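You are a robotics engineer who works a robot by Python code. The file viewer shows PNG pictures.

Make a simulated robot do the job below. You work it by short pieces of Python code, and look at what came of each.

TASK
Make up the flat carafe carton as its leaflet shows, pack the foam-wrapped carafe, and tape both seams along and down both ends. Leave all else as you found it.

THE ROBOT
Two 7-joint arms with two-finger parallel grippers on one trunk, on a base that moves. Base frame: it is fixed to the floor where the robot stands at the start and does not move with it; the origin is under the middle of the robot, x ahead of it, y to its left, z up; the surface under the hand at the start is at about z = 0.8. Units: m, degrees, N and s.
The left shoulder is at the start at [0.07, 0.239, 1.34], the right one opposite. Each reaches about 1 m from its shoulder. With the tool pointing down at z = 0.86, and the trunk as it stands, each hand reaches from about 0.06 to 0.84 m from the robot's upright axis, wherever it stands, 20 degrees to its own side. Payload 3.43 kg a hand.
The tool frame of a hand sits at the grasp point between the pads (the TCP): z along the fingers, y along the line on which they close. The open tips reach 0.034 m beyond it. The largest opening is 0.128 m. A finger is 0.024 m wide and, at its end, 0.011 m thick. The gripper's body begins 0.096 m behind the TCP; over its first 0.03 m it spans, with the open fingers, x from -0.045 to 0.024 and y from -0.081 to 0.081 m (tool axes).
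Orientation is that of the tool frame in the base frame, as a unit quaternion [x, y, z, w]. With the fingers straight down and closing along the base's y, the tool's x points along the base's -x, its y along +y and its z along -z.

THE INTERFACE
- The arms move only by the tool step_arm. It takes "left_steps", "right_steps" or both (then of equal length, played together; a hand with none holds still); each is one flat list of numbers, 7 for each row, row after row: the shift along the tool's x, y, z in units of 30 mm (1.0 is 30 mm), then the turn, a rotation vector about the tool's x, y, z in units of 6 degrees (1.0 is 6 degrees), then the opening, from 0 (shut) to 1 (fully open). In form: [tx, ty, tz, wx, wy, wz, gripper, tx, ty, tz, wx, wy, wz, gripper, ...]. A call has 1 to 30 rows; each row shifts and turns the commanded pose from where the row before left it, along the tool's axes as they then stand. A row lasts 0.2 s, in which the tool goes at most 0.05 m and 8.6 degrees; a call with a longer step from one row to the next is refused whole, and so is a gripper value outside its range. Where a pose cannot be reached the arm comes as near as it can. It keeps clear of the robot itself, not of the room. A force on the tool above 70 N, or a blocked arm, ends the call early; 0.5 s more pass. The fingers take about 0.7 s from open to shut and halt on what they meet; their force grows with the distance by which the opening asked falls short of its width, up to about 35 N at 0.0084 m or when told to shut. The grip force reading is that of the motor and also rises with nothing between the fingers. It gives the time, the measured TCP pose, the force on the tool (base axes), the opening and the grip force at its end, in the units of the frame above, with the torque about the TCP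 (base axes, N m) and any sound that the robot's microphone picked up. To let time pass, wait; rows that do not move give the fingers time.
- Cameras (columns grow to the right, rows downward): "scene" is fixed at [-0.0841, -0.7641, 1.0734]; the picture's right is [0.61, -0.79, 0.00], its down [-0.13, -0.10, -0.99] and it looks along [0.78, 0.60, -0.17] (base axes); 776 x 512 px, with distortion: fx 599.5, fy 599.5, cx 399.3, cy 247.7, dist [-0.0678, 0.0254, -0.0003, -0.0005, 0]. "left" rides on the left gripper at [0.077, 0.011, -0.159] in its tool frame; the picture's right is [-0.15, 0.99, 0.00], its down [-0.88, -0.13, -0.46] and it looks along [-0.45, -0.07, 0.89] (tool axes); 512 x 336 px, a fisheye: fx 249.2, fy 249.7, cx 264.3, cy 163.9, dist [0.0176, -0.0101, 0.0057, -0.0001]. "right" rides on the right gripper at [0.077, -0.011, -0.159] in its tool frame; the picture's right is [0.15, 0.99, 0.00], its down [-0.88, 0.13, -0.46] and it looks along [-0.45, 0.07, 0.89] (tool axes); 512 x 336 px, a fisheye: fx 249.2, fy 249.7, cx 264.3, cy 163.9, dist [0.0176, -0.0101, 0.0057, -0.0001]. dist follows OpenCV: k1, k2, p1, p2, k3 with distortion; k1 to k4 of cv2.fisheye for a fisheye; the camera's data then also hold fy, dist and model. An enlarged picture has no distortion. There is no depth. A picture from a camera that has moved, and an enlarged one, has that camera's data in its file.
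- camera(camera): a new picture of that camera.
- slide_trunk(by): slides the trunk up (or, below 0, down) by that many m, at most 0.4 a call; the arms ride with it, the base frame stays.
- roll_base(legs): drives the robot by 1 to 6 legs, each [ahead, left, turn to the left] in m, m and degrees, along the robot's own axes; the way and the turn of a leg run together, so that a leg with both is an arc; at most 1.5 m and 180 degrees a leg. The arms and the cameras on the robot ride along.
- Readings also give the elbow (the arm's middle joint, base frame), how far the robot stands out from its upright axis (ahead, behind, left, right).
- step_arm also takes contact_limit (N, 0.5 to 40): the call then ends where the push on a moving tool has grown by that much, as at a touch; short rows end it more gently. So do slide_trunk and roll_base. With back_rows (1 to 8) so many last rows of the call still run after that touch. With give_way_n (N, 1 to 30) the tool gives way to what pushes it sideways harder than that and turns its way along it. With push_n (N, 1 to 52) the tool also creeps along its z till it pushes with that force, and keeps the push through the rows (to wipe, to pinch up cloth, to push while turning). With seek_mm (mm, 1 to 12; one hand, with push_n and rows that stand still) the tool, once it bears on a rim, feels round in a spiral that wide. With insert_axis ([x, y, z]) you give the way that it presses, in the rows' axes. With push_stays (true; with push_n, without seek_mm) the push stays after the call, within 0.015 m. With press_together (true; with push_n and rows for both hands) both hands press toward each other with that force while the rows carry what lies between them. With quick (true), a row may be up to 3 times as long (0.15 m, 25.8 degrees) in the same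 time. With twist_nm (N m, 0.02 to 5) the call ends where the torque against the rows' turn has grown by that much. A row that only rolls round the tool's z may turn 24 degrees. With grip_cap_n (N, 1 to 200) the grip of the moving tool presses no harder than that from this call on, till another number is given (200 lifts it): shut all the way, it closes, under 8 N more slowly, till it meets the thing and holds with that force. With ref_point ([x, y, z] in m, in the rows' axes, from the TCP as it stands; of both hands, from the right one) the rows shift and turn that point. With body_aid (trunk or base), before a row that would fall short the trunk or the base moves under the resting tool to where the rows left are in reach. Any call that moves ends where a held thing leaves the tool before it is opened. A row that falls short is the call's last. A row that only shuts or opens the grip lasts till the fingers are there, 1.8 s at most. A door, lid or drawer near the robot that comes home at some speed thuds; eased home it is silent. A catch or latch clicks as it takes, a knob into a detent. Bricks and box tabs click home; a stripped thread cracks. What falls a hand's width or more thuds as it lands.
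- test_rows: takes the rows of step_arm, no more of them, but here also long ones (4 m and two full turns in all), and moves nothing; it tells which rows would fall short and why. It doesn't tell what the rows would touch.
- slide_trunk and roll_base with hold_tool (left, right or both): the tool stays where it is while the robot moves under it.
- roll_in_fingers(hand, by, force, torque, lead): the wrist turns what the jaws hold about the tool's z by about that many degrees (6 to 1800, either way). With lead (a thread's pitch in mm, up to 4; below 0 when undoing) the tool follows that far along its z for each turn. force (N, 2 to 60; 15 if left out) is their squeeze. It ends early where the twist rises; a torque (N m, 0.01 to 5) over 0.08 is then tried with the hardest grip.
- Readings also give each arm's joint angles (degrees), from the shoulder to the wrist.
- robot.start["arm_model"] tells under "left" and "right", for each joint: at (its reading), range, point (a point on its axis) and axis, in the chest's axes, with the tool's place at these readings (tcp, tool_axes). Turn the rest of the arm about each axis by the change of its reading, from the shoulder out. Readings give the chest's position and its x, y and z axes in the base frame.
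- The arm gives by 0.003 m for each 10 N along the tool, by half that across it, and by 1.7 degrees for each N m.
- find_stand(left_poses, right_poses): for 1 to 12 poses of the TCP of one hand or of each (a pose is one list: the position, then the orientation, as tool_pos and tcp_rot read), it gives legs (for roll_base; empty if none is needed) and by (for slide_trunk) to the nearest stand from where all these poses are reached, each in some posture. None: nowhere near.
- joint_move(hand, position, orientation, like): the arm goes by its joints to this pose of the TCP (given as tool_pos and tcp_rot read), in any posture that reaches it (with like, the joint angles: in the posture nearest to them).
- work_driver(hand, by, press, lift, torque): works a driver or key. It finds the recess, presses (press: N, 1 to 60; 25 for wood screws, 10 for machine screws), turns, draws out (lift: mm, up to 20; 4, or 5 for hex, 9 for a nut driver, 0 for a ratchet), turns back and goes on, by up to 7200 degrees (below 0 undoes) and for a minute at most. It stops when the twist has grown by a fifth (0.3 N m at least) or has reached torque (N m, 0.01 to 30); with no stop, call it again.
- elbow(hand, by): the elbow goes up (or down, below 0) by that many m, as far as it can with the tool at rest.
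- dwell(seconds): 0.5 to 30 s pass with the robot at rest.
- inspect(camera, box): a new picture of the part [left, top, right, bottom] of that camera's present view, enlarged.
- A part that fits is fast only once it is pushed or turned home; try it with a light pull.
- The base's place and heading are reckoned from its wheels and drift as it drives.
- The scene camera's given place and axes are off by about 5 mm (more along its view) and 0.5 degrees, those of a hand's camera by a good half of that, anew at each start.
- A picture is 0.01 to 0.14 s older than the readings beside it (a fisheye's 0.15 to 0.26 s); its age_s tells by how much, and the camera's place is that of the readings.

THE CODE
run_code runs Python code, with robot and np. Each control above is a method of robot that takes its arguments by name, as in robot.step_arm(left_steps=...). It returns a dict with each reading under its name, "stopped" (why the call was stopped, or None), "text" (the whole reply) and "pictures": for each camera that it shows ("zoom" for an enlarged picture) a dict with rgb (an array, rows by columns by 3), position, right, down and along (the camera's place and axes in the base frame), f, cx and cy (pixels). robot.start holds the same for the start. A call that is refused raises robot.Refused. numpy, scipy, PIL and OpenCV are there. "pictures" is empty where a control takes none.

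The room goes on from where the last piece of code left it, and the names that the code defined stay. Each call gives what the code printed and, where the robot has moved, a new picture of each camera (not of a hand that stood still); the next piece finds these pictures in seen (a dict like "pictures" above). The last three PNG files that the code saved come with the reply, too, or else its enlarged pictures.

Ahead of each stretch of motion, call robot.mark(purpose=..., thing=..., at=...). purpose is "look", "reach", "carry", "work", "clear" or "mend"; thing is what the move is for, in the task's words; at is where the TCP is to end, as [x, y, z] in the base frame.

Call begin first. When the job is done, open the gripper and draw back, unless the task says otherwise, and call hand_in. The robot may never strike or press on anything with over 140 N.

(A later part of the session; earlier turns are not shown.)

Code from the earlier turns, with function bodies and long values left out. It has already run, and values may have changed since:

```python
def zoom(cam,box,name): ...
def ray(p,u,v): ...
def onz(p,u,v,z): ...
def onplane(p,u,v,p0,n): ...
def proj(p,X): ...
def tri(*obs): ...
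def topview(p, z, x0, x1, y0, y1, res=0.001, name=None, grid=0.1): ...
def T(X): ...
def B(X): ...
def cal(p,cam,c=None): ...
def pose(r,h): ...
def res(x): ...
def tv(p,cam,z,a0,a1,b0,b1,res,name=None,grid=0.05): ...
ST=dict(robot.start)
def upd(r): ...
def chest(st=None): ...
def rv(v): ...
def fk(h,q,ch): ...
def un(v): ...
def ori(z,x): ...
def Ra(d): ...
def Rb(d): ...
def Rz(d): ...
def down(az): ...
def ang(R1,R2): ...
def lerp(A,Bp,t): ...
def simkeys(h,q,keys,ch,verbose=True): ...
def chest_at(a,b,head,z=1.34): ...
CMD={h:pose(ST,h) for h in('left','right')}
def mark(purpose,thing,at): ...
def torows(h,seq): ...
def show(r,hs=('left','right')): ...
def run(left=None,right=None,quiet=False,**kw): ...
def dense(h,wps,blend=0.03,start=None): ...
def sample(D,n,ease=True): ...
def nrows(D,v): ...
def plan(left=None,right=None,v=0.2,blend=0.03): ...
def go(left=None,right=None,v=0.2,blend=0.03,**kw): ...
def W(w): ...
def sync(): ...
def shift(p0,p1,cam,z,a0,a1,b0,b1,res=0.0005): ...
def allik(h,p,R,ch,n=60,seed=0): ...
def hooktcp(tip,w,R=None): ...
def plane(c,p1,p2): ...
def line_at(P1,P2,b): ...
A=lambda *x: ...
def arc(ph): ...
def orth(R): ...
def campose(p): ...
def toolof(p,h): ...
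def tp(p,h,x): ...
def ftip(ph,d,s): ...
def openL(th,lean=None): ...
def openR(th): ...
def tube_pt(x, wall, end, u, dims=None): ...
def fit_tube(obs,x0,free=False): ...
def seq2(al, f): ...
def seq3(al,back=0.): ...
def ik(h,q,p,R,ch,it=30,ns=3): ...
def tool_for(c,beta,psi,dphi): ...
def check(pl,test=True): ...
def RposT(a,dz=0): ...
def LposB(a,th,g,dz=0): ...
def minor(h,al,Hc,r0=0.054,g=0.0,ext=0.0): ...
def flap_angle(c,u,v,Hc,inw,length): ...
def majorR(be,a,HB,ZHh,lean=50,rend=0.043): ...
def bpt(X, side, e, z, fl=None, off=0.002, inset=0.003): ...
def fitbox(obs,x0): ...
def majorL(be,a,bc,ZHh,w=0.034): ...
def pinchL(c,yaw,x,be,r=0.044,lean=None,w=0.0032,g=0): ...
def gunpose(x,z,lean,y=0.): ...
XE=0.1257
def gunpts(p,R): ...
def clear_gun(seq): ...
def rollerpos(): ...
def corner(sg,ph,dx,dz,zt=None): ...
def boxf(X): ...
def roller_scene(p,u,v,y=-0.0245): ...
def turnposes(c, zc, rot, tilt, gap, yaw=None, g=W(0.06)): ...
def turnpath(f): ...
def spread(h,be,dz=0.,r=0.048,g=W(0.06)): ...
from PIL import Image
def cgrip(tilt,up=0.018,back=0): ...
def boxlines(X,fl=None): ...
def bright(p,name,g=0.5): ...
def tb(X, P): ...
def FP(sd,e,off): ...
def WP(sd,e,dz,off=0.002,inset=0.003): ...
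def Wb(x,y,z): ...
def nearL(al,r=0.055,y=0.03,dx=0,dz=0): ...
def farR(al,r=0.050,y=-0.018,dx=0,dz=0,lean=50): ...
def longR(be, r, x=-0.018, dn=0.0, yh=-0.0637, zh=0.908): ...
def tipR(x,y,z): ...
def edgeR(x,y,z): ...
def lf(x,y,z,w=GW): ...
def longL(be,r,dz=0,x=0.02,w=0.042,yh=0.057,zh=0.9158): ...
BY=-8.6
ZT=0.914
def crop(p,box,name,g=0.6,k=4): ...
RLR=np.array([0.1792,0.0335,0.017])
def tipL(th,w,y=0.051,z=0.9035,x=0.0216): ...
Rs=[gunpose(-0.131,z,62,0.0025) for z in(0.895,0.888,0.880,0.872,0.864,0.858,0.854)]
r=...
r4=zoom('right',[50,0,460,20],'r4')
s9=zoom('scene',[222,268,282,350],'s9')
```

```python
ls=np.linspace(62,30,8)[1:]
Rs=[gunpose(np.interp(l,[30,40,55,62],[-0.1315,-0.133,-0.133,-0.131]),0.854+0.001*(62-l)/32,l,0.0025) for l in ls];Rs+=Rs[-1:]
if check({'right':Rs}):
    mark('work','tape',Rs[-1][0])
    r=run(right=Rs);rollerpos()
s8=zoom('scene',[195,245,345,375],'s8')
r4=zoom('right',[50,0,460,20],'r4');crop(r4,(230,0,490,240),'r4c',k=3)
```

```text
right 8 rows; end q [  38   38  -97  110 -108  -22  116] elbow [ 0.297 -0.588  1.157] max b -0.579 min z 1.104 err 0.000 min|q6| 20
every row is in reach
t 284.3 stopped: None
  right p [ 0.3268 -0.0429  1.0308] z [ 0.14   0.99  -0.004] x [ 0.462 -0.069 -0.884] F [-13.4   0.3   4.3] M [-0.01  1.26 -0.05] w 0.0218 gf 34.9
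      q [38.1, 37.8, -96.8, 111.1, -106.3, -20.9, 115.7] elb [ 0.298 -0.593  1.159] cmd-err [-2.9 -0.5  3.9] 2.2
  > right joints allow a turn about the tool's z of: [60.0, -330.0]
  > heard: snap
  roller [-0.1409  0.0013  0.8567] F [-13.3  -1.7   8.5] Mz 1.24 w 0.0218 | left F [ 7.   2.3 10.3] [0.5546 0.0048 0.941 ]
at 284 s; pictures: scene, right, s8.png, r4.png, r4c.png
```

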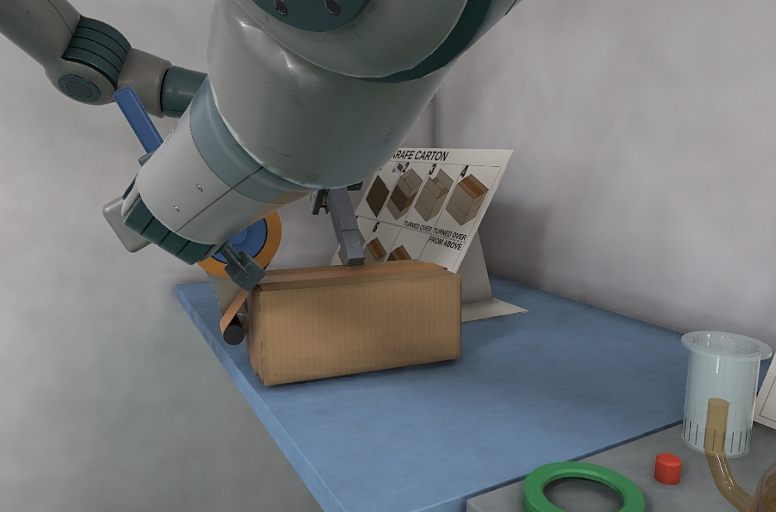

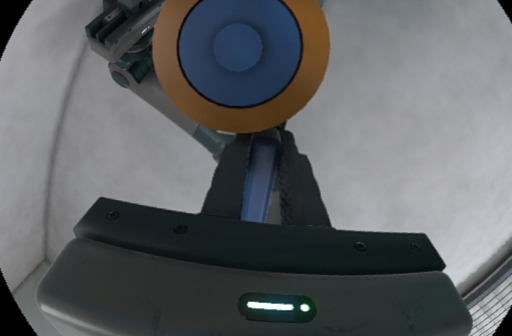

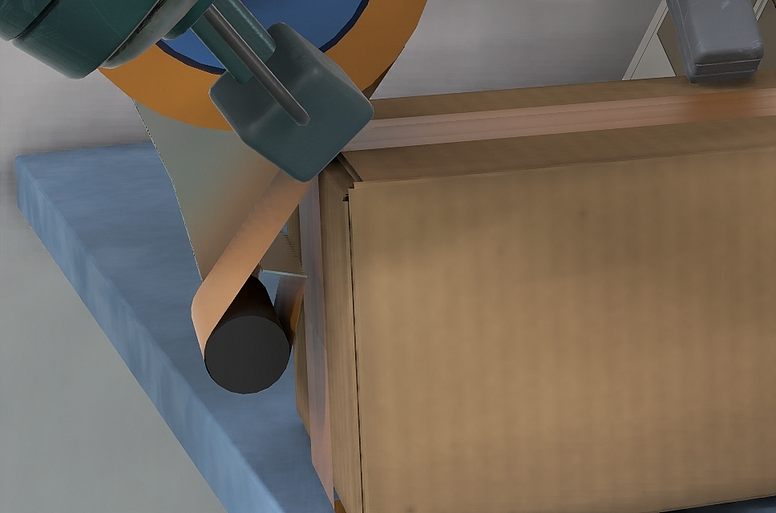

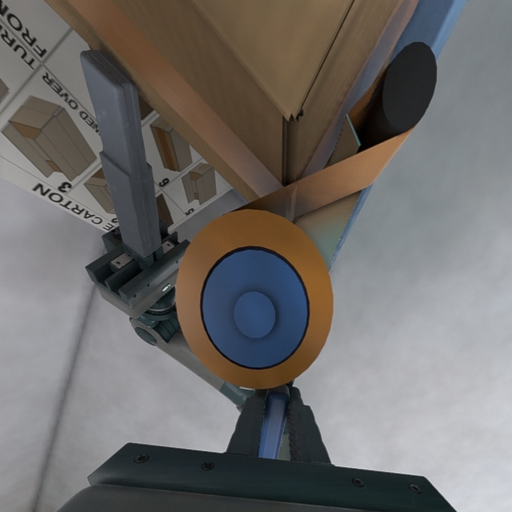

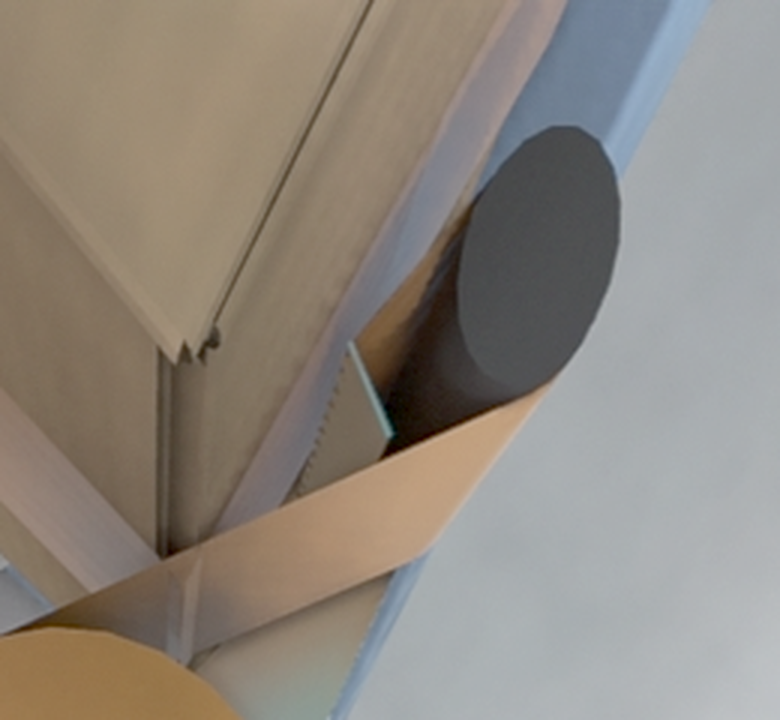

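```python
w1=gunpose(-0.168,0.866,31,0.0);w2=gunpose(-0.168,0.885,40,-0.115)
pl=plan(right=[w1,w2],v=0.14,blend=0.015)
clear_gun(pl['right'][2:]);P=np.concatenate([gunpts(p,R) for p,R,g in pl['right']]);print(P.min(0),P.max(0))
if check(pl):
    mark('carry','tape gun',[0.63,-0.2115,0.843])
    r=run(**pl);rollerpos()
s8=zoom('scene',[200,190,470,390],'s8')
r4=zoom('right',[50,0,460,20],'r4');crop(r4,(230,0,490,240),'r4c',k=3)
```

```text
leaflet clearance 0.298 box 0.026
[ 0.1775 -0.1791  0.843 ] [0.4391 0.0008 1.1308]
right 8 rows; end q [  32   52 -101  122 -117  -26  105] elbow [ 0.237 -0.684  1.194] max b -0.590 min z 1.140 err 0.000 min|q6| 19
every row is in reach
t 286.5 stopped: None
  right p [ 0.2495 -0.1507  1.0451] z [0.148 0.989 0.002] x [ 0.633 -0.093 -0.769] F [-0.6  0.2 -3.4] M [-0.04  0.22 -0.02] w 0.0218 gf 35.0
      q [30.8, 52.7, -99.7, 123.2, -116.9, -25.8, 104.3] elb [ 0.235 -0.688  1.191] cmd-err [ 2.1 -1.9  1.3] 0.3
  > right joints allow a turn about the tool's z of: [80.0, -320.0]
  roller [-0.1663 -0.1161  0.886 ] F [-0.6  0.1  0.8] Mz 0.21 w 0.0218 | left F [ 3.   3.5 11.3] [0.5548 0.0047 0.9408]
at 286 s; pictures: scene, right, s8.png, r4.png, r4c.png
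```

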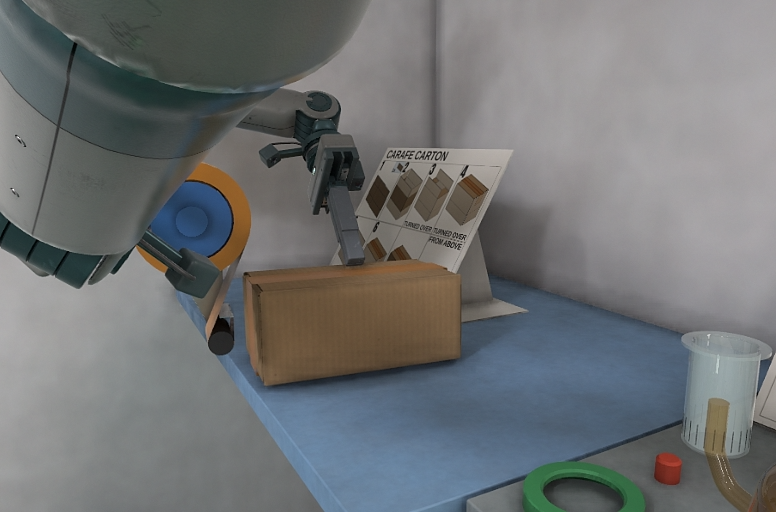

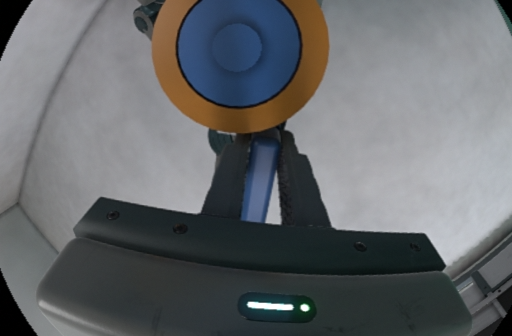

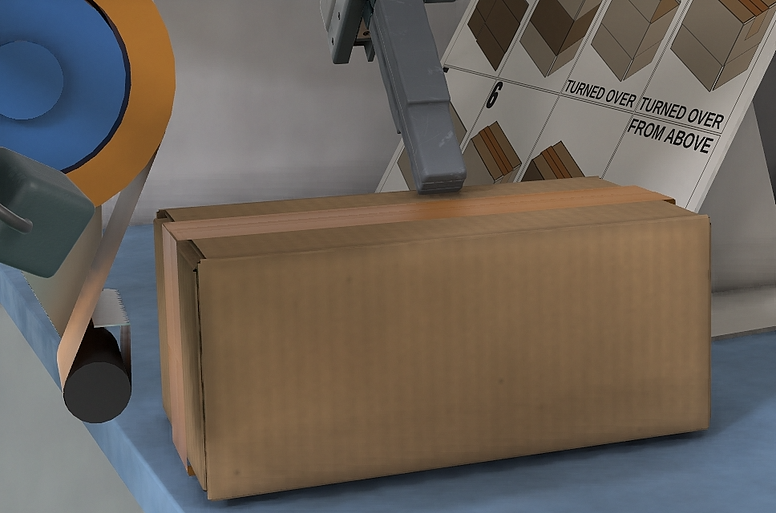

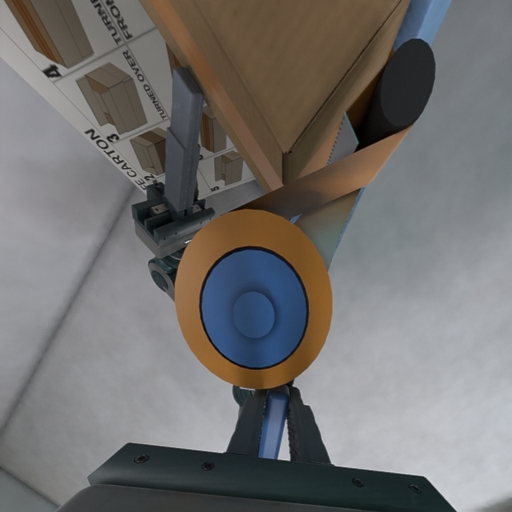

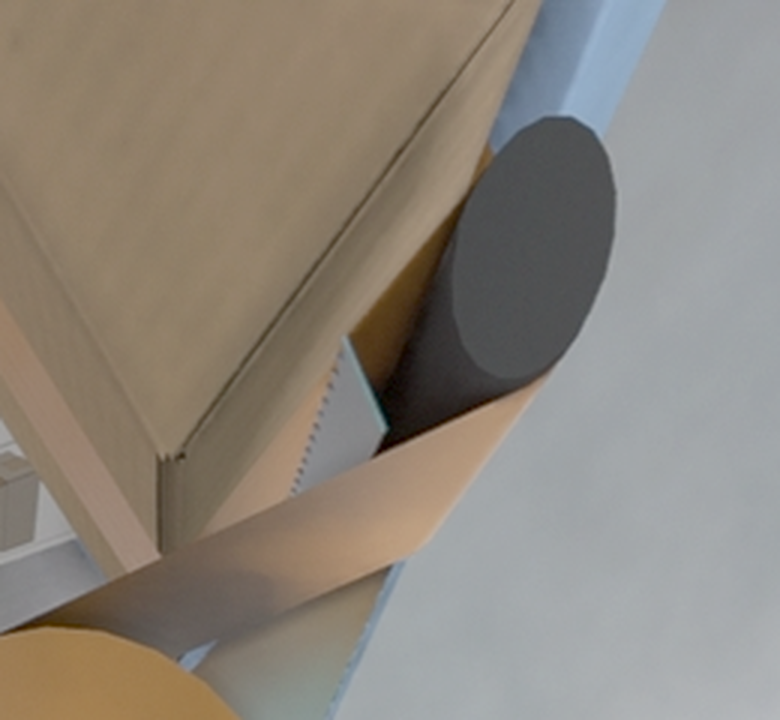

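```python
s9=zoom('scene',[225,268,285,392],'s9');crop(s9,(270,0,520,513),'s9c',g=0.7,k=2)
Rg=down(9.2);ph=np.array([0.633,-0.216,0.975])
m=lerp(CMD['right'],(ph,Rg),0.4)
pl=plan(right=[(np.array([0.385,-0.25,1.05]),m[1],0),(ph,Rg,0)],v=0.2,blend=0.04)
n=len(pl['right'])
cl0=CMD['left'];Lw=[(cl0[0]+[0,0.012,0.035],cl0[1],0),(np.array([0.47,0.13,1.06]),Rz(-7.3)@Ra(-20)@down(180),W(0.06))]
pl['left']=sample(dense('left',Lw,0.015),12);pl['left']=list(pl['left'])+[pl['left'][-1]]*(n-12)
BX=np.array([0.5255,-0.056])
clear_gun(pl['right']);P=np.concatenate([gunpts(p,R) for p,R,g in pl['right']]);print(P.min(0),P.max(0))
ok=check(pl)
```

```text
leaflet clearance 0.118 box 0.020
[ 0.1864 -0.312   0.8728] [ 0.8321 -0.1118  1.1264]
right 17 rows; end q [  95   22 -147   84 -164   -8  172] elbow [ 0.462 -0.467  1.446] max b -0.467 min z 1.209 err 0.205 min|q6| 7
left 17 rows; end q [ 61  44 -70  97  87 -81  31] elbow [0.2   0.399 1.287] max b 0.399 min z 1.198 err 0.000 min|q6| 72
right hand would fall short: row 8, 9, 10, 11, 12, 13, 14, 15, 16, 17 (row 8: joint 3, 5 at its end (1 is at the shoulder); short by 0.013 m and 4.0 degrees; another posture of the arm reaches the last pose; with body_aid the robot looks for a place from which the rows are in reach)
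at 286 s; pictures: scene, s9.png, s9c.png
```

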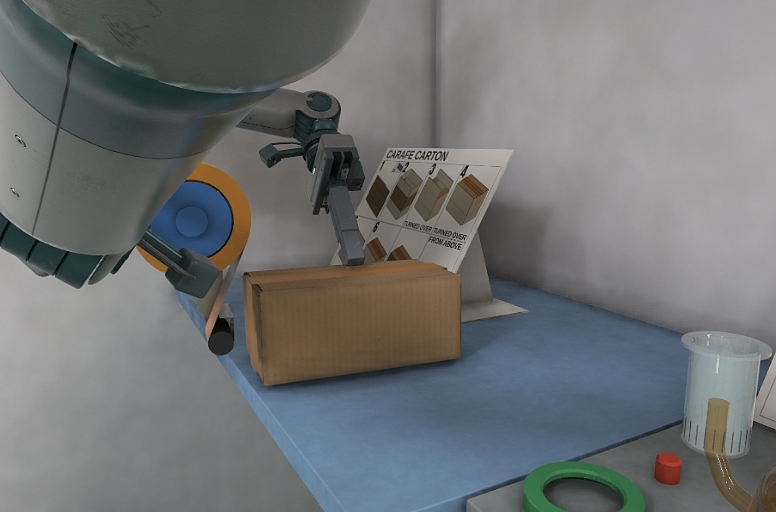

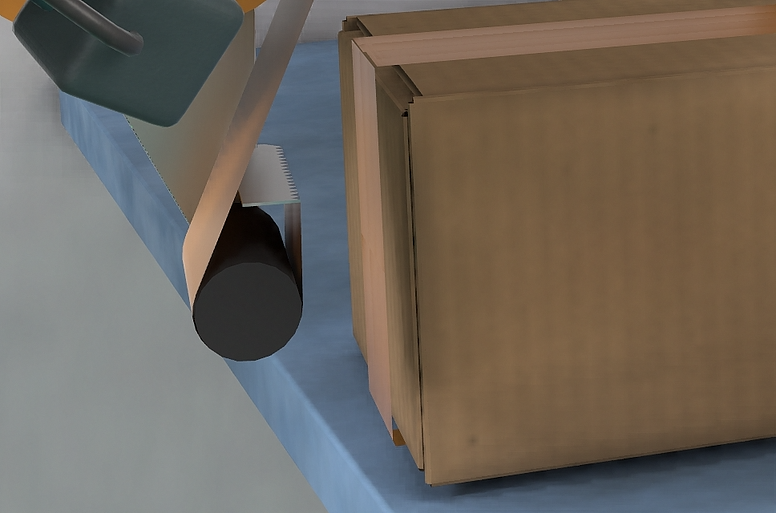

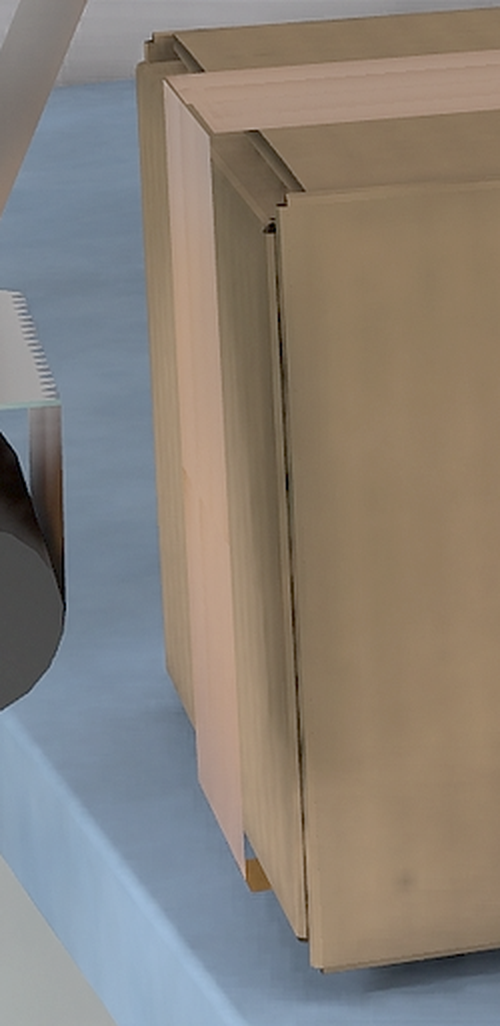

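```python
cands={}
for x,l,fl in [(-0.02,30,0),(0.04,30,0),(0.08,35,0),(0.04,15,0),(0.10,40,0.1),(0.10,40,0)]:
    v=gunpose(x,0.885,l,-0.145);Rv=lerp(v[:2],(ph,Rg),fl)[1]
    p_=plan(right=[(v[0],Rv,0),(ph,Rg,0)],v=0.2,blend=0.04)
    print('---',x,l,fl,v[0]);clear_gun(p_['right']);P=np.concatenate([gunpts(p,R) for p,R,g in p_['right']]);print(P.min(0),P.max(0))
    cands[(x,l,fl)]=(p_,check(p_))
```

```text
--- -0.02 30 0 [ 0.4216 -0.2041  1.0569]
leaflet clearance 0.118 box 0.020
[ 0.1973 -0.2811  0.8636] [ 0.8321 -0.1116  1.149 ]
right 23 rows; end q [  95   22 -147   85 -164   -7  170] elbow [ 0.462 -0.467  1.446] max b -0.457 min z 1.203 err 0.202 min|q6| 7
right hand would fall short: row 14, 15, 16, 17, 18, 19, 20, 21, 22, 23 (row 14: joint 3, 7 at its end (1 is at the shoulder); short by 0.013 m and 7.0 degrees; another posture of the arm reaches the last pose; with body_aid the robot looks for a place from which the rows are in reach)
--- 0.04 30 0 [ 0.4809 -0.2131  1.0569]
leaflet clearance 0.118 box 0.020
[ 0.1976 -0.2859  0.8636] [ 0.8321 -0.111   1.1493]
right 24 rows; end q [  97   16 -147   84 -164   -6  168] elbow [ 0.467 -0.425  1.462] max b -0.425 min z 1.203 err 0.206 min|q6| 6
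right hand would fall short: row 14, 15, 16, 17, 18, 19, 20, 21, 22, 23 (row 14: joint 3, 7 at its end (1 is at the shoulder); short by 0.005 m and 4.0 degrees; another posture of the arm reaches the last pose; with body_aid the robot looks for a place from which the rows are in reach)
--- 0.08 35 0 [ 0.5059 -0.2169  1.051 ]
leaflet clearance 0.118 box 0.020
[ 0.1965 -0.2851  0.8663] [ 0.8321 -0.1105  1.1394]
right 25 rows; end q [  95   22 -147   84 -164   -7  171] elbow [ 0.462 -0.466  1.446] max b -0.465 min z 1.202 err 0.203 min|q6| 7
right hand would fall short: row 16, 17, 18, 19, 20, 21, 22, 23, 24 (row 16: joint 3, 7 at its end (1 is at the shoulder); short by 0.009 m and 7.0 degrees; another posture of the arm reaches the last pose; with body_aid the robot looks for a place from which the rows are in reach)
--- 0.04 15 0 [ 0.527  -0.2201  1.0668]
leaflet clearance 0.118 box 0.020
[ 0.1986 -0.2981  0.8532] [ 0.8321 -0.1107  1.1698]
right 27 rows; end q [  95   22 -147   84 -164   -7  171] elbow [ 0.462 -0.467  1.446] max b -0.465 min z 1.203 err 0.203 min|q6| 7
right hand would fall short: row 11, 12, 13, 14, 15, 16, 17, 18, 19, 20, 21, 22, 23, 24, 25, 27 (row 11: joint 3, 7 at its end (1 is at the shoulder); short by 0.009 m and 7.0 degrees; another posture of the arm reaches the last pose; with body_aid the robot looks for a place from which the rows are in reach)
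--- 0.1 40 0.1 [ 0.5116 -0.2177  1.0438]
leaflet clearance 0.118 box 0.020
[ 0.1956 -0.2829  0.8714] [ 0.8321 -0.11    1.1276]
right 23 rows; end q [  96   21 -147   85 -164   -7  169] elbow [ 0.463 -0.461  1.451] max b -0.443 min z 1.204 err 0.202 min|q6| 7
right hand would fall short: row 15, 16, 17, 18, 19, 20, 21, 22 (row 15: joint 3, 5, 7 at its end (1 is at the shoulder); short by 0.009 m and 7.0 degrees; another posture of the arm reaches the last pose; with body_aid the robot looks for a place from which the rows are in reach)
--- 0.1 40 0 [ 0.5116 -0.2177  1.0438]
leaflet clearance 0.118 box 0.020
[ 0.1966 -0.2827  0.8689] [ 0.8321 -0.1106  1.1281]
right 24 rows; end q [  95   22 -147   85 -164   -7  170] elbow [ 0.462 -0.464  1.449] max b -0.431 min z 1.202 err 0.201 min|q6| 7
right hand would fall short: row 16, 17, 18, 19, 20, 21, 22, 23 (row 16: joint 3, 5, 7 at its end (1 is at the shoulder); short by 0.009 m and 7.0 degrees; another posture of the arm reaches the last pose; with body_aid the robot looks for a place from which the rows are in reach)
at 286 s; pictures: scene
```

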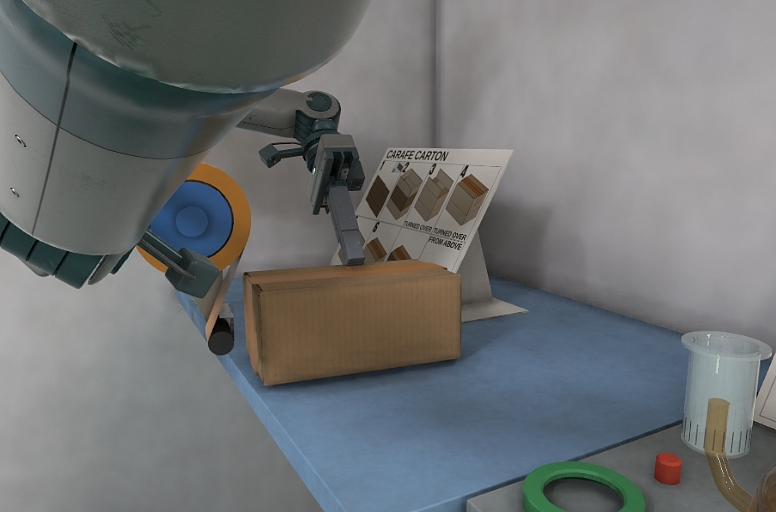

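```python
ch=chest();qa=np.array(ST['right_joint angles'],float)
qb,e=ik('right',np.array([58,24,-72,74,-117,86,46.]),ph,Rg,ch);print(qb,e)
for f in np.linspace(0,1,9):
    p,R,_=fk('right',qa+(qb-qa)*f,ch);P=gunpts(p,R);print(round(f,2),p,R[:,2].round(2),R[:,0].round(2),boxf(p+R@RLR).round(3),end=' ');clear_gun([(p,R,0)])
p3,R3,_=fk('right',qa+(qb-qa)*0.4,ch)
p_=plan(right=[(p3+[0,-0.0,0],R3,0),(ph,Rg,0)],v=0.2,blend=0.04)
clear_gun(p_['right']);P=np.concatenate([gunpts(p,R) for p,R,g in p_['right']]);print(P.min(0),P.max(0));check(p_)
```

```text
[  60.2149   23.3806  -71.6362   71.602  -117.3528   86.4419   45.2918] 3.332511663184446e-08
Traceback (most recent call last):
  File "code148", line 5, in <module>
    p,R,_=fk('right',qa+(qb-qa)*f,ch);P=gunpts(p,R);print(round(f,2),p,R[:,2].round(2),R[:,0].round(2),boxf(p+R@RLR).round(3),end=' ');clear_gun([(p,R,0)])
    ^^^^^
ValueError: too many values to unpack (expected 3)
at 286 s; pictures: none, as the robot has not moved
```

```python
for f in np.linspace(0,1,9):
    p,R=fk('right',qa+(qb-qa)*f,ch)[:2];print(round(f,2),p,R[:,2].round(2),R[:,0].round(2),boxf(p+R@RLR).round(3),end=' ');clear_gun([(p,R,0)])
p3,R3=fk('right',qa+(qb-qa)*0.4,ch)[:2]
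p_=plan(right=[(p3,R3,0),(ph,Rg,0)],v=0.2,blend=0.04)
clear_gun(p_['right']);P=np.concatenate([gunpts(p,R) for p,R,g in p_['right']]);print(P.min(0),P.max(0));check(p_)
```

```text
0.0 [ 0.2444 -0.1485  1.0461] [0.15 0.99 0.  ] [ 0.64 -0.09 -0.76] [-0.174 -0.116  0.887] leaflet clearance 0.321 box 0.039
0.12 [ 0.285  -0.1276  0.9915] [ 0.08  0.98 -0.19] [ 0.8  -0.18 -0.58] [-0.102 -0.107  0.858] leaflet clearance 0.241 box 0.002
0.25 [ 0.3387 -0.1182  0.9457] [ 0.05  0.92 -0.39] [ 0.91 -0.21 -0.37] [-0.023 -0.1    0.845] leaflet clearance 0.164 box -0.013
0.38 [ 0.4006 -0.1194  0.9132] [ 0.06  0.81 -0.58] [ 0.97 -0.19 -0.17] [ 0.056 -0.095  0.846] leaflet clearance 0.134 box -0.028
0.5 [ 0.4645 -0.1298  0.8962] [ 0.09  0.67 -0.73] [ 0.99 -0.14 -0.01] [ 0.13  -0.094  0.859] leaflet clearance 0.104 box -0.034
0.62 [ 0.5241 -0.1475  0.8953] [ 0.11  0.51 -0.85] [ 0.99 -0.07  0.09] [ 0.195 -0.096  0.879] leaflet clearance 0.075 box -0.028
0.75 [ 0.5742 -0.1697  0.9095] [ 0.11  0.34 -0.94] [0.99 0.02 0.12] [ 0.248 -0.101  0.904] leaflet clearance 0.072 box -0.025
0.88 [ 0.611  -0.1935  0.9367] [ 0.07  0.16 -0.98] [0.99 0.1  0.09] [ 0.288 -0.109  0.931] leaflet clearance 0.094 box 0.000
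1.0 [ 0.633 -0.216  0.975] [ 0.  0. -1.] [ 0.99  0.16 -0.  ] [ 0.311 -0.119  0.958] leaflet clearance 0.118 box 0.020
leaflet clearance 0.089 box -0.026
[ 0.1845 -0.2336  0.8293] [ 0.8321 -0.0565  1.1166]
right 18 rows; end q [  87   20 -125   72  -81   55   50] elbow [ 0.464 -0.441  1.398] max b -0.441 min z 1.196 err 0.000 min|q6| 1
every row is in reach
at 286 s; pictures: scene
```

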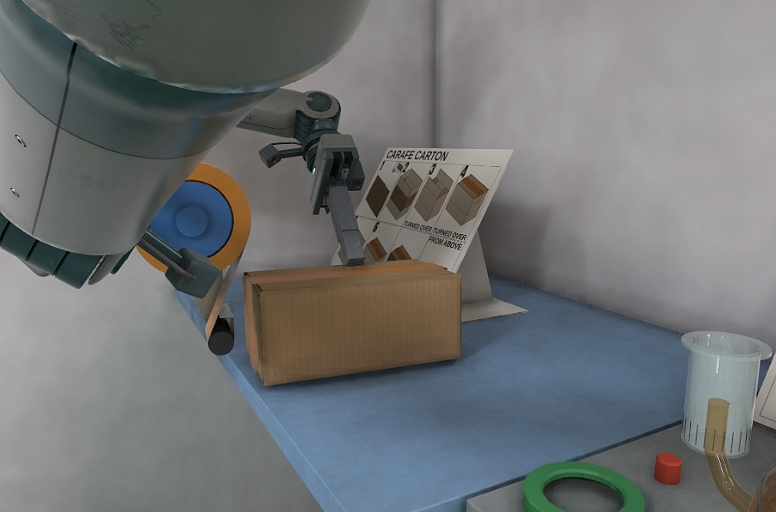

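```python
Rf=lambda f:fk('right',qa+(qb-qa)*f,ch)[1]
ph=np.array([0.633,-0.216,0.95])
cands=[]
for v1,f1,v2,f2 in [((0.27,-0.175,0.975),0.25,(0.40,-0.215,0.94),0.55),((0.26,-0.175,0.97),0.3,(0.38,-0.21,0.94),0.7),((0.29,-0.185,0.96),0.25,(0.43,-0.22,0.935),0.55),((0.25,-0.17,0.98),0.35,(0.40,-0.21,0.95),0.8)]:
    p_=plan(right=[(np.array(v1),Rf(f1),0),(np.array(v2),Rf(f2),0),(ph,Rg,0)],v=0.2,blend=0.04)
    print('---');clear_gun(p_['right']);P=np.concatenate([gunpts(p,R) for p,R,g in p_['right']]);print(P.min(0),P.max(0));cands.append((p_,check(p_)))
```

```text
---
leaflet clearance 0.116 box -0.000
[ 0.1707 -0.2702  0.8559] [ 0.8321 -0.1058  1.1182]
right 18 rows; end q [  66   24  -87   69 -108   76   48] elbow [ 0.43  -0.47   1.278] max b -0.470 min z 1.190 err 0.000 min|q6| 2
every row is in reach
---
leaflet clearance 0.114 box 0.000
[ 0.1585 -0.2555  0.8603] [ 0.8321 -0.1054  1.119 ]
right 21 rows; end q [  60   23  -75   69 -116   83   45] elbow [ 0.414 -0.467  1.244] max b -0.467 min z 1.164 err 0.000 min|q6| 4
every row is in reach
---
leaflet clearance 0.117 box -0.000
[ 0.1781 -0.2757  0.8432] [ 0.8321 -0.1068  1.1168]
right 18 rows; end q [  76   23 -107   69  -94   65   50] elbow [ 0.45  -0.459  1.333] max b -0.459 min z 1.197 err 0.000 min|q6| 1
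every row is in reach
---
leaflet clearance 0.114 box 0.001
[ 0.147  -0.2461  0.8681] [ 0.8321 -0.1038  1.1206]
right 22 rows; end q [  58   22  -70   69 -120   85   43] elbow [ 0.407 -0.464  1.23 ] max b -0.464 min z 1.145 err 0.000 min|q6| 2
every row is in reach
at 286 s; pictures: scene
```

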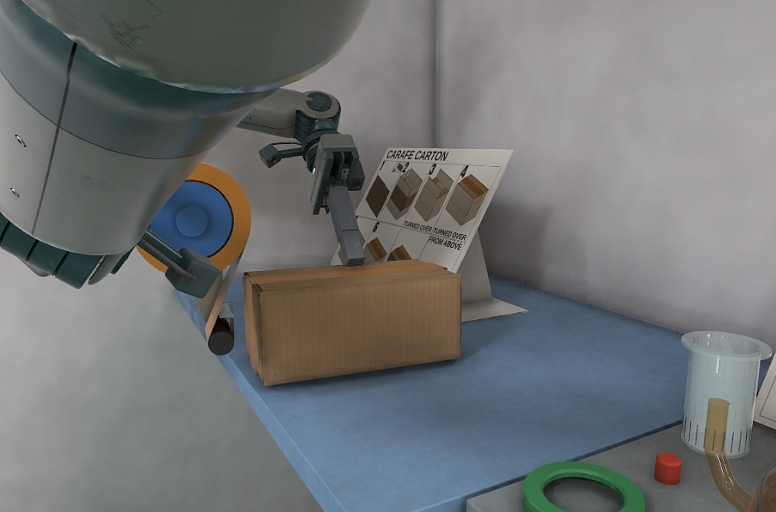

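```python
ph=np.array([0.640,-0.238,0.955])
pl=plan(right=[(np.array((0.26,-0.18,0.975)),Rf(0.3),0),(np.array((0.38,-0.228,0.955)),Rf(0.7),0),(ph,Rg,0)],v=0.2,blend=0.04)
n=len(pl['right'])
Lw=[(cl0[0]+[0,0.012,0.035],cl0[1],0),(np.array([0.50,0.105,1.05]),Rz(-7.3)@Ra(-20)@down(180),W(0.06))]
L_=list(sample(dense('left',Lw,0.015),12));pl['left']=L_+[L_[-1]]*(n-12)
clear_gun(pl['right'])
db=min(np.max([np.abs(Q[:,0])-XE,np.abs(Q[:,1])-0.068,Q[:,2]-ZT],0).min() for Q in[(gunpts(p,R)-np.r_[BX,0])@Rz(BY) for p,R,g in pl['right']])
if check(pl) and db>0.015:
    mark('carry','tape gun',[0.635,-0.215,0.843])
    r=run(**pl)
    s8=zoom('scene',[200,190,470,390],'s8')
    r3=zoom('right',[5,35,175,205],'r3')
    pR=robot.camera(camera='right')['pictures']['right']
    r4=zoom('right',[50,0,460,20],'r4')
```

```text
leaflet clearance 0.134 box 0.010
right 21 rows; end q [  61   25  -75   69 -115   82   43] elbow [ 0.414 -0.482  1.249] max b -0.482 min z 1.171 err 0.000 min|q6| 4
left 21 rows; end q [ 62  39 -72  91  86 -80  30] elbow [0.229 0.372 1.281] max b 0.372 min z 1.197 err 0.000 min|q6| 72
every row is in reach
at 286 s; pictures: scene
```

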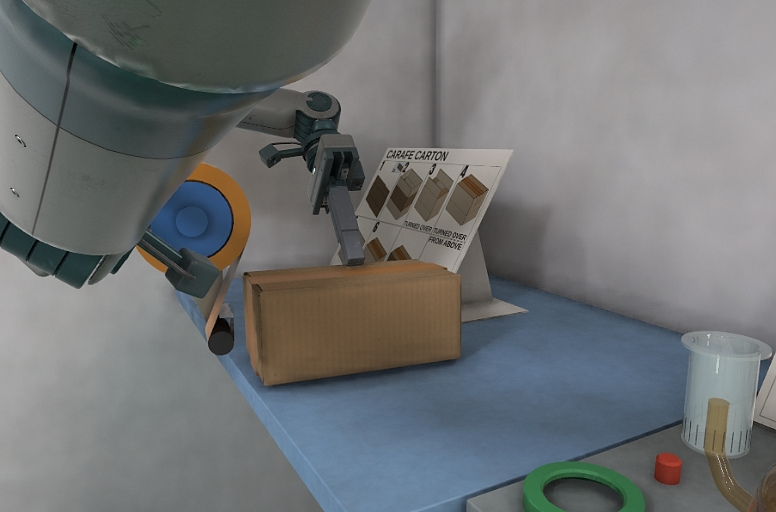

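```python
ph=np.array([0.640,-0.242,0.965])
pl=plan(right=[(np.array((0.255,-0.185,0.98)),Rf(0.3),0),(np.array((0.38,-0.245,0.965)),Rf(0.7),0),(ph,Rg,0)],v=0.2,blend=0.04)
n=len(pl['right']);pl['left']=L_+[L_[-1]]*(n-12)
dbs=[np.max([np.abs(Q[:,0])-XE,np.abs(Q[:,1])-0.068,Q[:,2]-ZT],0).min() for Q in[(gunpts(p,R)-np.r_[BX,0])@Rz(BY) for p,R,g in pl['right']]];print(np.round(dbs,3))
if check(pl) and min(dbs)>0.015:
    mark('carry','tape gun',[0.635,-0.215,0.843])
    r=run(**pl)
    s8=zoom('scene',[200,190,470,390],'s8')
    r3=zoom('right',[5,35,175,205],'r3')
    pR=robot.camera(camera='right')['pictures']['right']
    r4=zoom('right',[50,0,460,20],'r4')
```

```text
[0.029 0.035 0.039 0.045 0.045 0.049 0.052 0.055 0.058 0.058 0.056 0.054 0.051 0.046 0.039 0.033 0.026 0.02  0.015 0.025 0.038]
right 21 rows; end q [  61   26  -74   71 -115   84   43] elbow [ 0.414 -0.488  1.252] max b -0.488 min z 1.175 err 0.000 min|q6| 3
left 21 rows; end q [ 62  39 -72  91  86 -80  30] elbow [0.229 0.372 1.281] max b 0.372 min z 1.197 err 0.000 min|q6| 72
every row is in reach
at 286 s; pictures: scene
```

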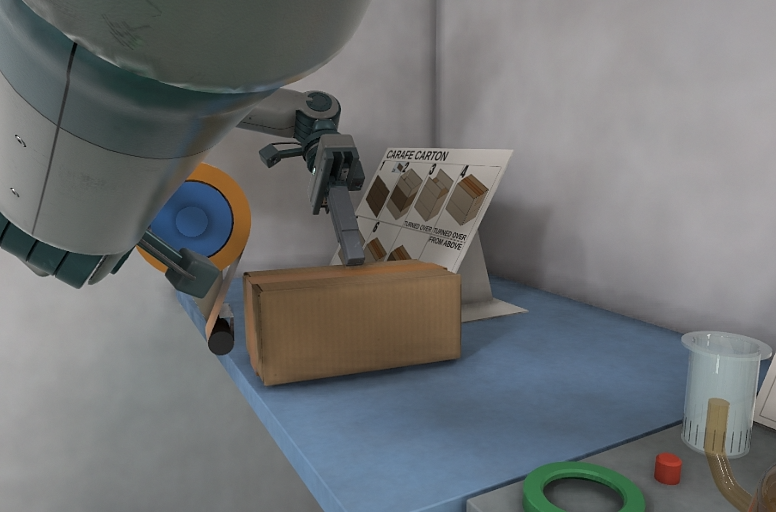

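```python
mark('carry','tape gun',[0.635,-0.215,0.843])
r=run(**pl)
s8=zoom('scene',[200,190,470,390],'s8')
r3=zoom('right',[5,35,175,205],'r3')
pR=robot.camera(camera='right')['pictures']['right']
r4=zoom('right',[50,0,460,20],'r4')
```

```text
t 292.1 stopped: None
  left p [0.4985 0.1068 1.0482] z [-0.044 -0.342 -0.939] x [-0.992  0.125  0.001] F [-0.3  0.2 -0.8] M [ 0.01 -0.02 -0.02] w 0.0607 gf 0.1
      q [62.6, 40.1, -72.8, 92.6, 86.5, -79.1, 30.6] elb [0.222 0.377 1.287] cmd-err [-1.5  1.8 -1.8] 0.2
  right p [ 0.6433 -0.2425  0.9639] z [ 0.002  0.001 -1.   ] x [0.987 0.158 0.002] F [-0.6  0.8 -3.9] M [-0.12  0.24  0.03] w 0.0218 gf 35.2
      q [60.4, 26.2, -73.3, 72.4, -116.2, 84.3, 44.2] elb [ 0.414 -0.494  1.251] cmd-err [ 3.3 -0.5 -1.1] 0.1
  > left joints allow a turn about the tool's z of: [200.0, -140.0]
  > right joints allow a turn about the tool's z of: [150.0, -220.0]
at 292 s; pictures: scene, right, left, s8.png, r3.png, r4.png
```

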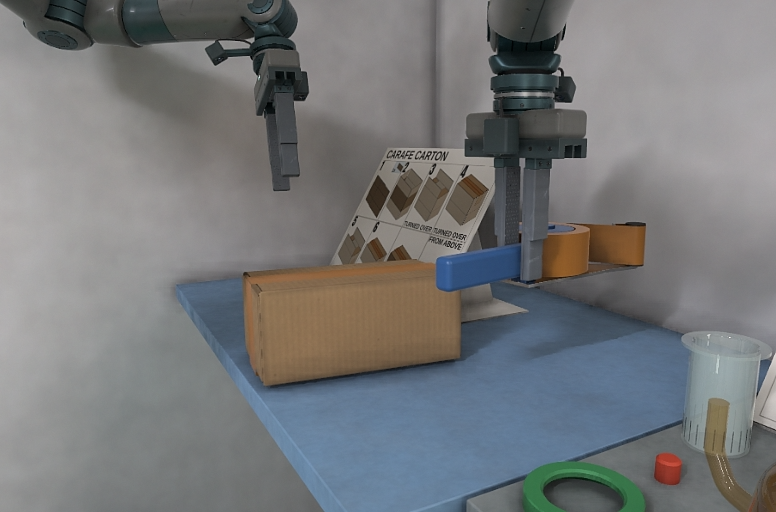

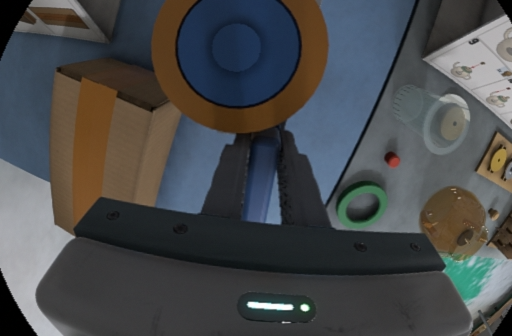

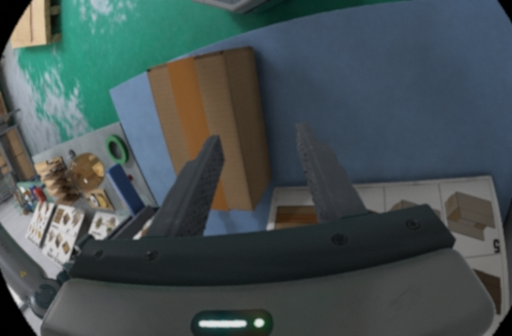

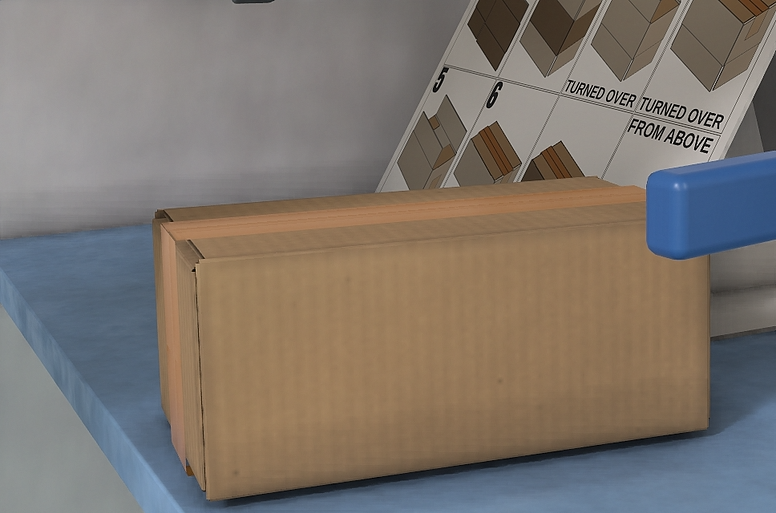

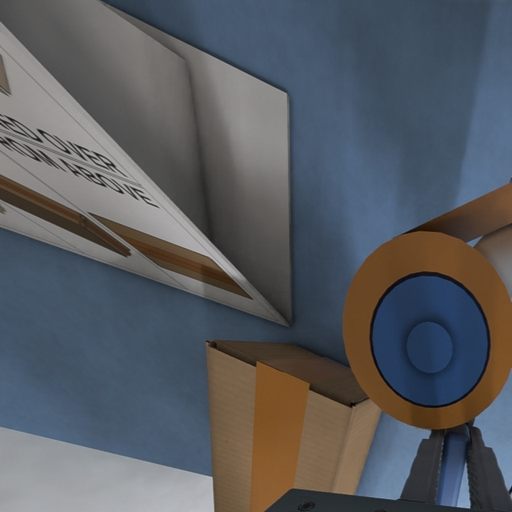

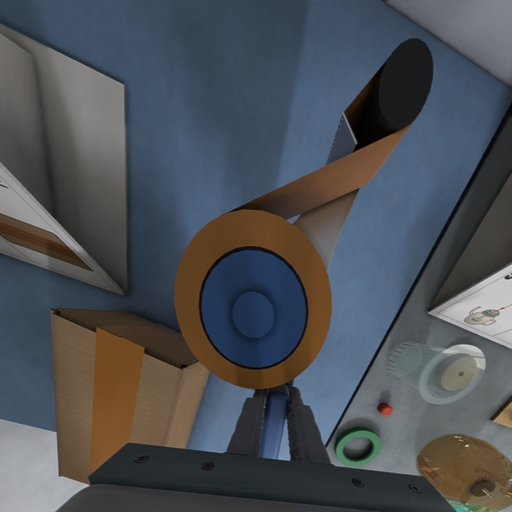

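```python
r5=zoom('right',[60,52,160,112],'r5');crop(r5,(0,80,512,430),'r5c',g=0.5,k=2)
c3=cal(r3,'right');print('far right top',onz(c3,351,406,0.911),'far left top',onz(c3,206,342,0.911))
c8=cal(s8,'scene');print('far right bottom',onz(c8,708,429,0.8045))
pr,Rr=pose(ST,'right');rc=onz(cal(pR,'right'),238.5,46,pr[2]+0.009);print('roll centre rel',rc-pr)
```

```text
far right top [ 0.6359 -0.1354  0.911 ] far left top [ 0.6549 -0.0093  0.911 ]
far right bottom [ 0.638  -0.1407  0.8045]
roll centre rel [0.07  0.038 0.009]
at 292 s; pictures: r5.png, r5c.png
```

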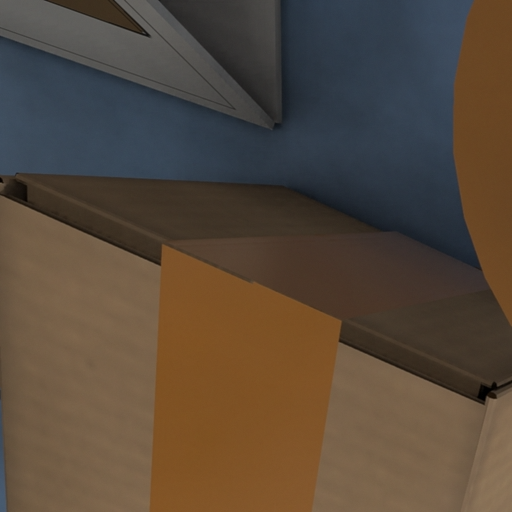

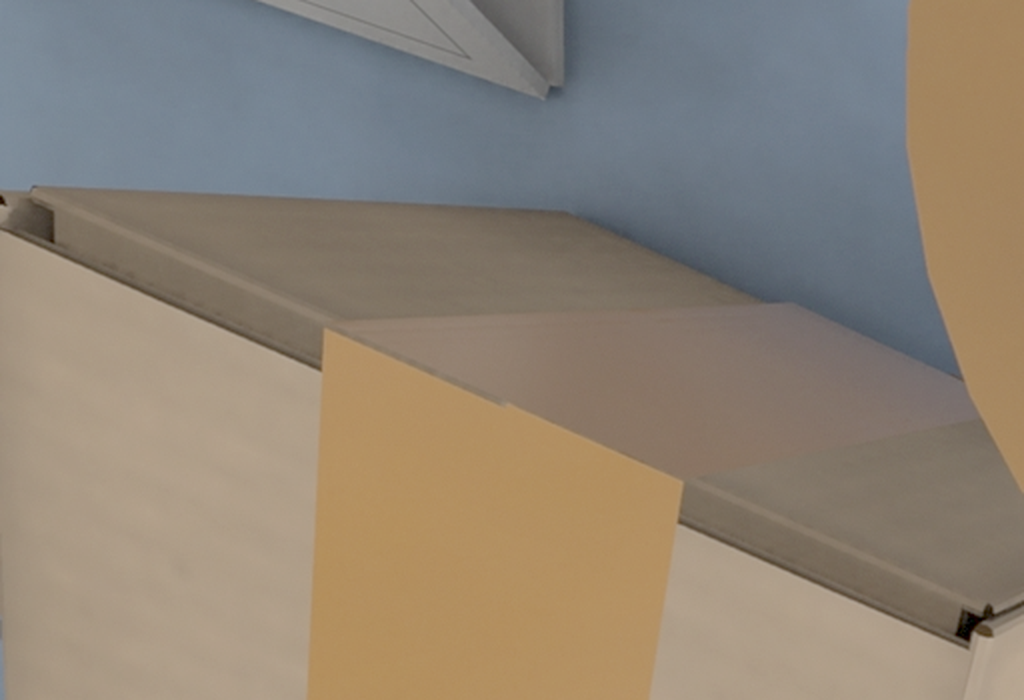

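```python
Rg=down(8.4);P0=np.array([0.631,-0.2145,0])
pl=plan(right=[(P0+[0.002,-0.004,0.885],Rg,0),(P0+[0,0,0.851],Rg,0)],v=0.12)
if check(pl):
    r=run(**pl)
    if not r['stopped']:
        r=run(right=[(P0+[0,0,z],Rg,0) for z in(0.848,0.8455,0.8435,0.842)])
s9=zoom('scene',[380,280,630,410],'s9')
```

```text
right 7 rows; end q [  54   17  -76   56 -120   73   40] elbow [ 0.398 -0.432  1.201] max b -0.432 min z 1.201 err 0.000 min|q6| 73
every row is in reach
t 294.0 stopped: None
  right p [ 0.634  -0.2166  0.851 ] z [ 0.002 -0.001 -1.   ] x [0.989 0.148 0.002] F [-0.2 -0.1 -4.5] M [-0.12  0.23  0.01] w 0.0218 gf 35.2
      q [54.3, 17.9, -75.8, 56.6, -120.3, 73.2, 40.2] elb [ 0.399 -0.438  1.199] cmd-err [ 3.  -2.1  0. ] 0.2
  > right joints allow a turn about the tool's z of: [140.0, -210.0]
t 295.2 stopped: None
  right p [ 0.6335 -0.2138  0.8429] z [ 0.002  0.001 -1.   ] x [0.989 0.148 0.002] F [-0.2 -1.   2. ] M [-0.1   0.32  0.  ] w 0.0218 gf 35.3
      q [54.0, 17.1, -75.9, 54.9, -120.2, 72.2, 39.4] elb [ 0.397 -0.433  1.196] cmd-err [2.5 0.7 0.9] 0.2
  > right joints allow a turn about the tool's z of: [140.0, -210.0]
at 295 s; pictures: scene, right, s9.png
```

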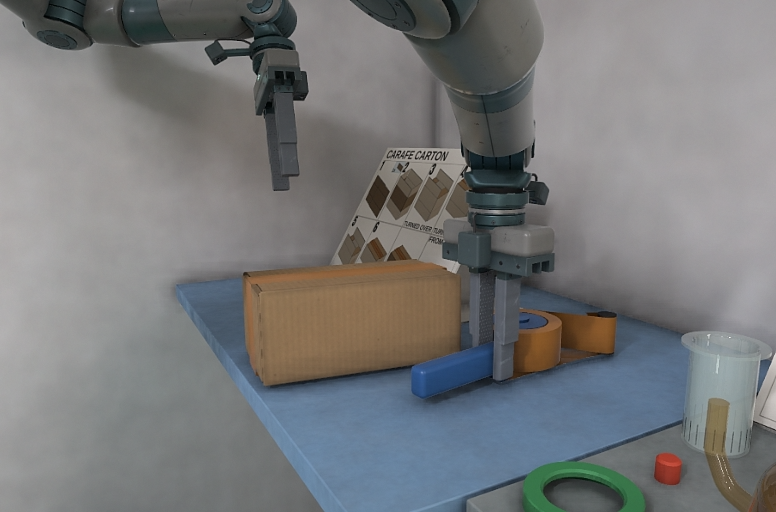

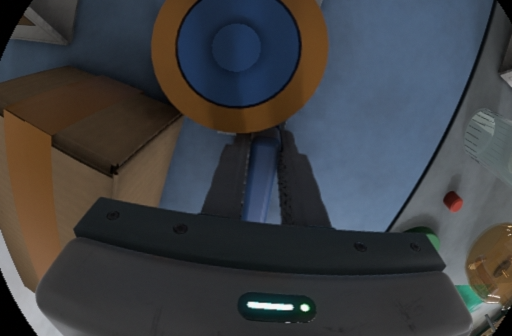

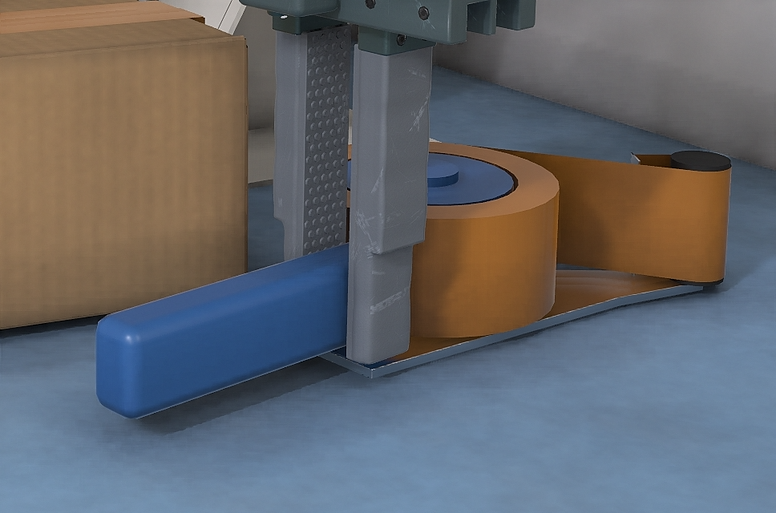

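```python
pe=np.array([0.59,-0.25,1.05])
mark('clear','tape gun',pe)
r=run(right=[(P0+[0,0,0.842],Rg,W(0.04))]*2,quiet=True);print(r['stopped'],ST['right_grip_width'])
pl=plan(right=[(P0+[-0.004,0,0.905],Rg,W(0.04)),(pe,Rg,W(0.07))],v=0.18)
if ST['right_grip_width']>0.035 and check(pl): r=run(**pl)
fin=robot.camera(camera='scene')['pictures']['scene']
Image.fromarray(np.concatenate([robot.start['pictures']['scene']['rgb'],fin['rgb']],0)).save('cmp.png')
s8=zoom('scene',[200,190,470,390],'s8')
l1=zoom('left',[130,35,290,220],'l1')
```

```text
None 0.0403
right 8 rows; end q [  63   33  -71   91 -112   93   55] elbow [ 0.413 -0.538  1.279] max b -0.436 min z 1.204 err 0.000 min|q6| 74
every row is in reach
t 300.3 stopped: None
  right p [ 0.5926 -0.2529  1.0501] z [ 0.     0.006 -1.   ] x [0.99  0.142 0.001] F [-0.6  0.2 -0.6] M [-0.03 -0.   -0.02] w 0.0712 gf 0.1
      q [63.1, 33.3, -71.1, 91.9, -112.3, 93.3, 55.6] elb [ 0.412 -0.544  1.278] cmd-err [ 2.6 -2.9  0.1] 0.4
  > right joints allow a turn about the tool's z of: [130.0, -230.0]
at 300 s; pictures: scene, right, cmp.png, s8.png, l1.png
```

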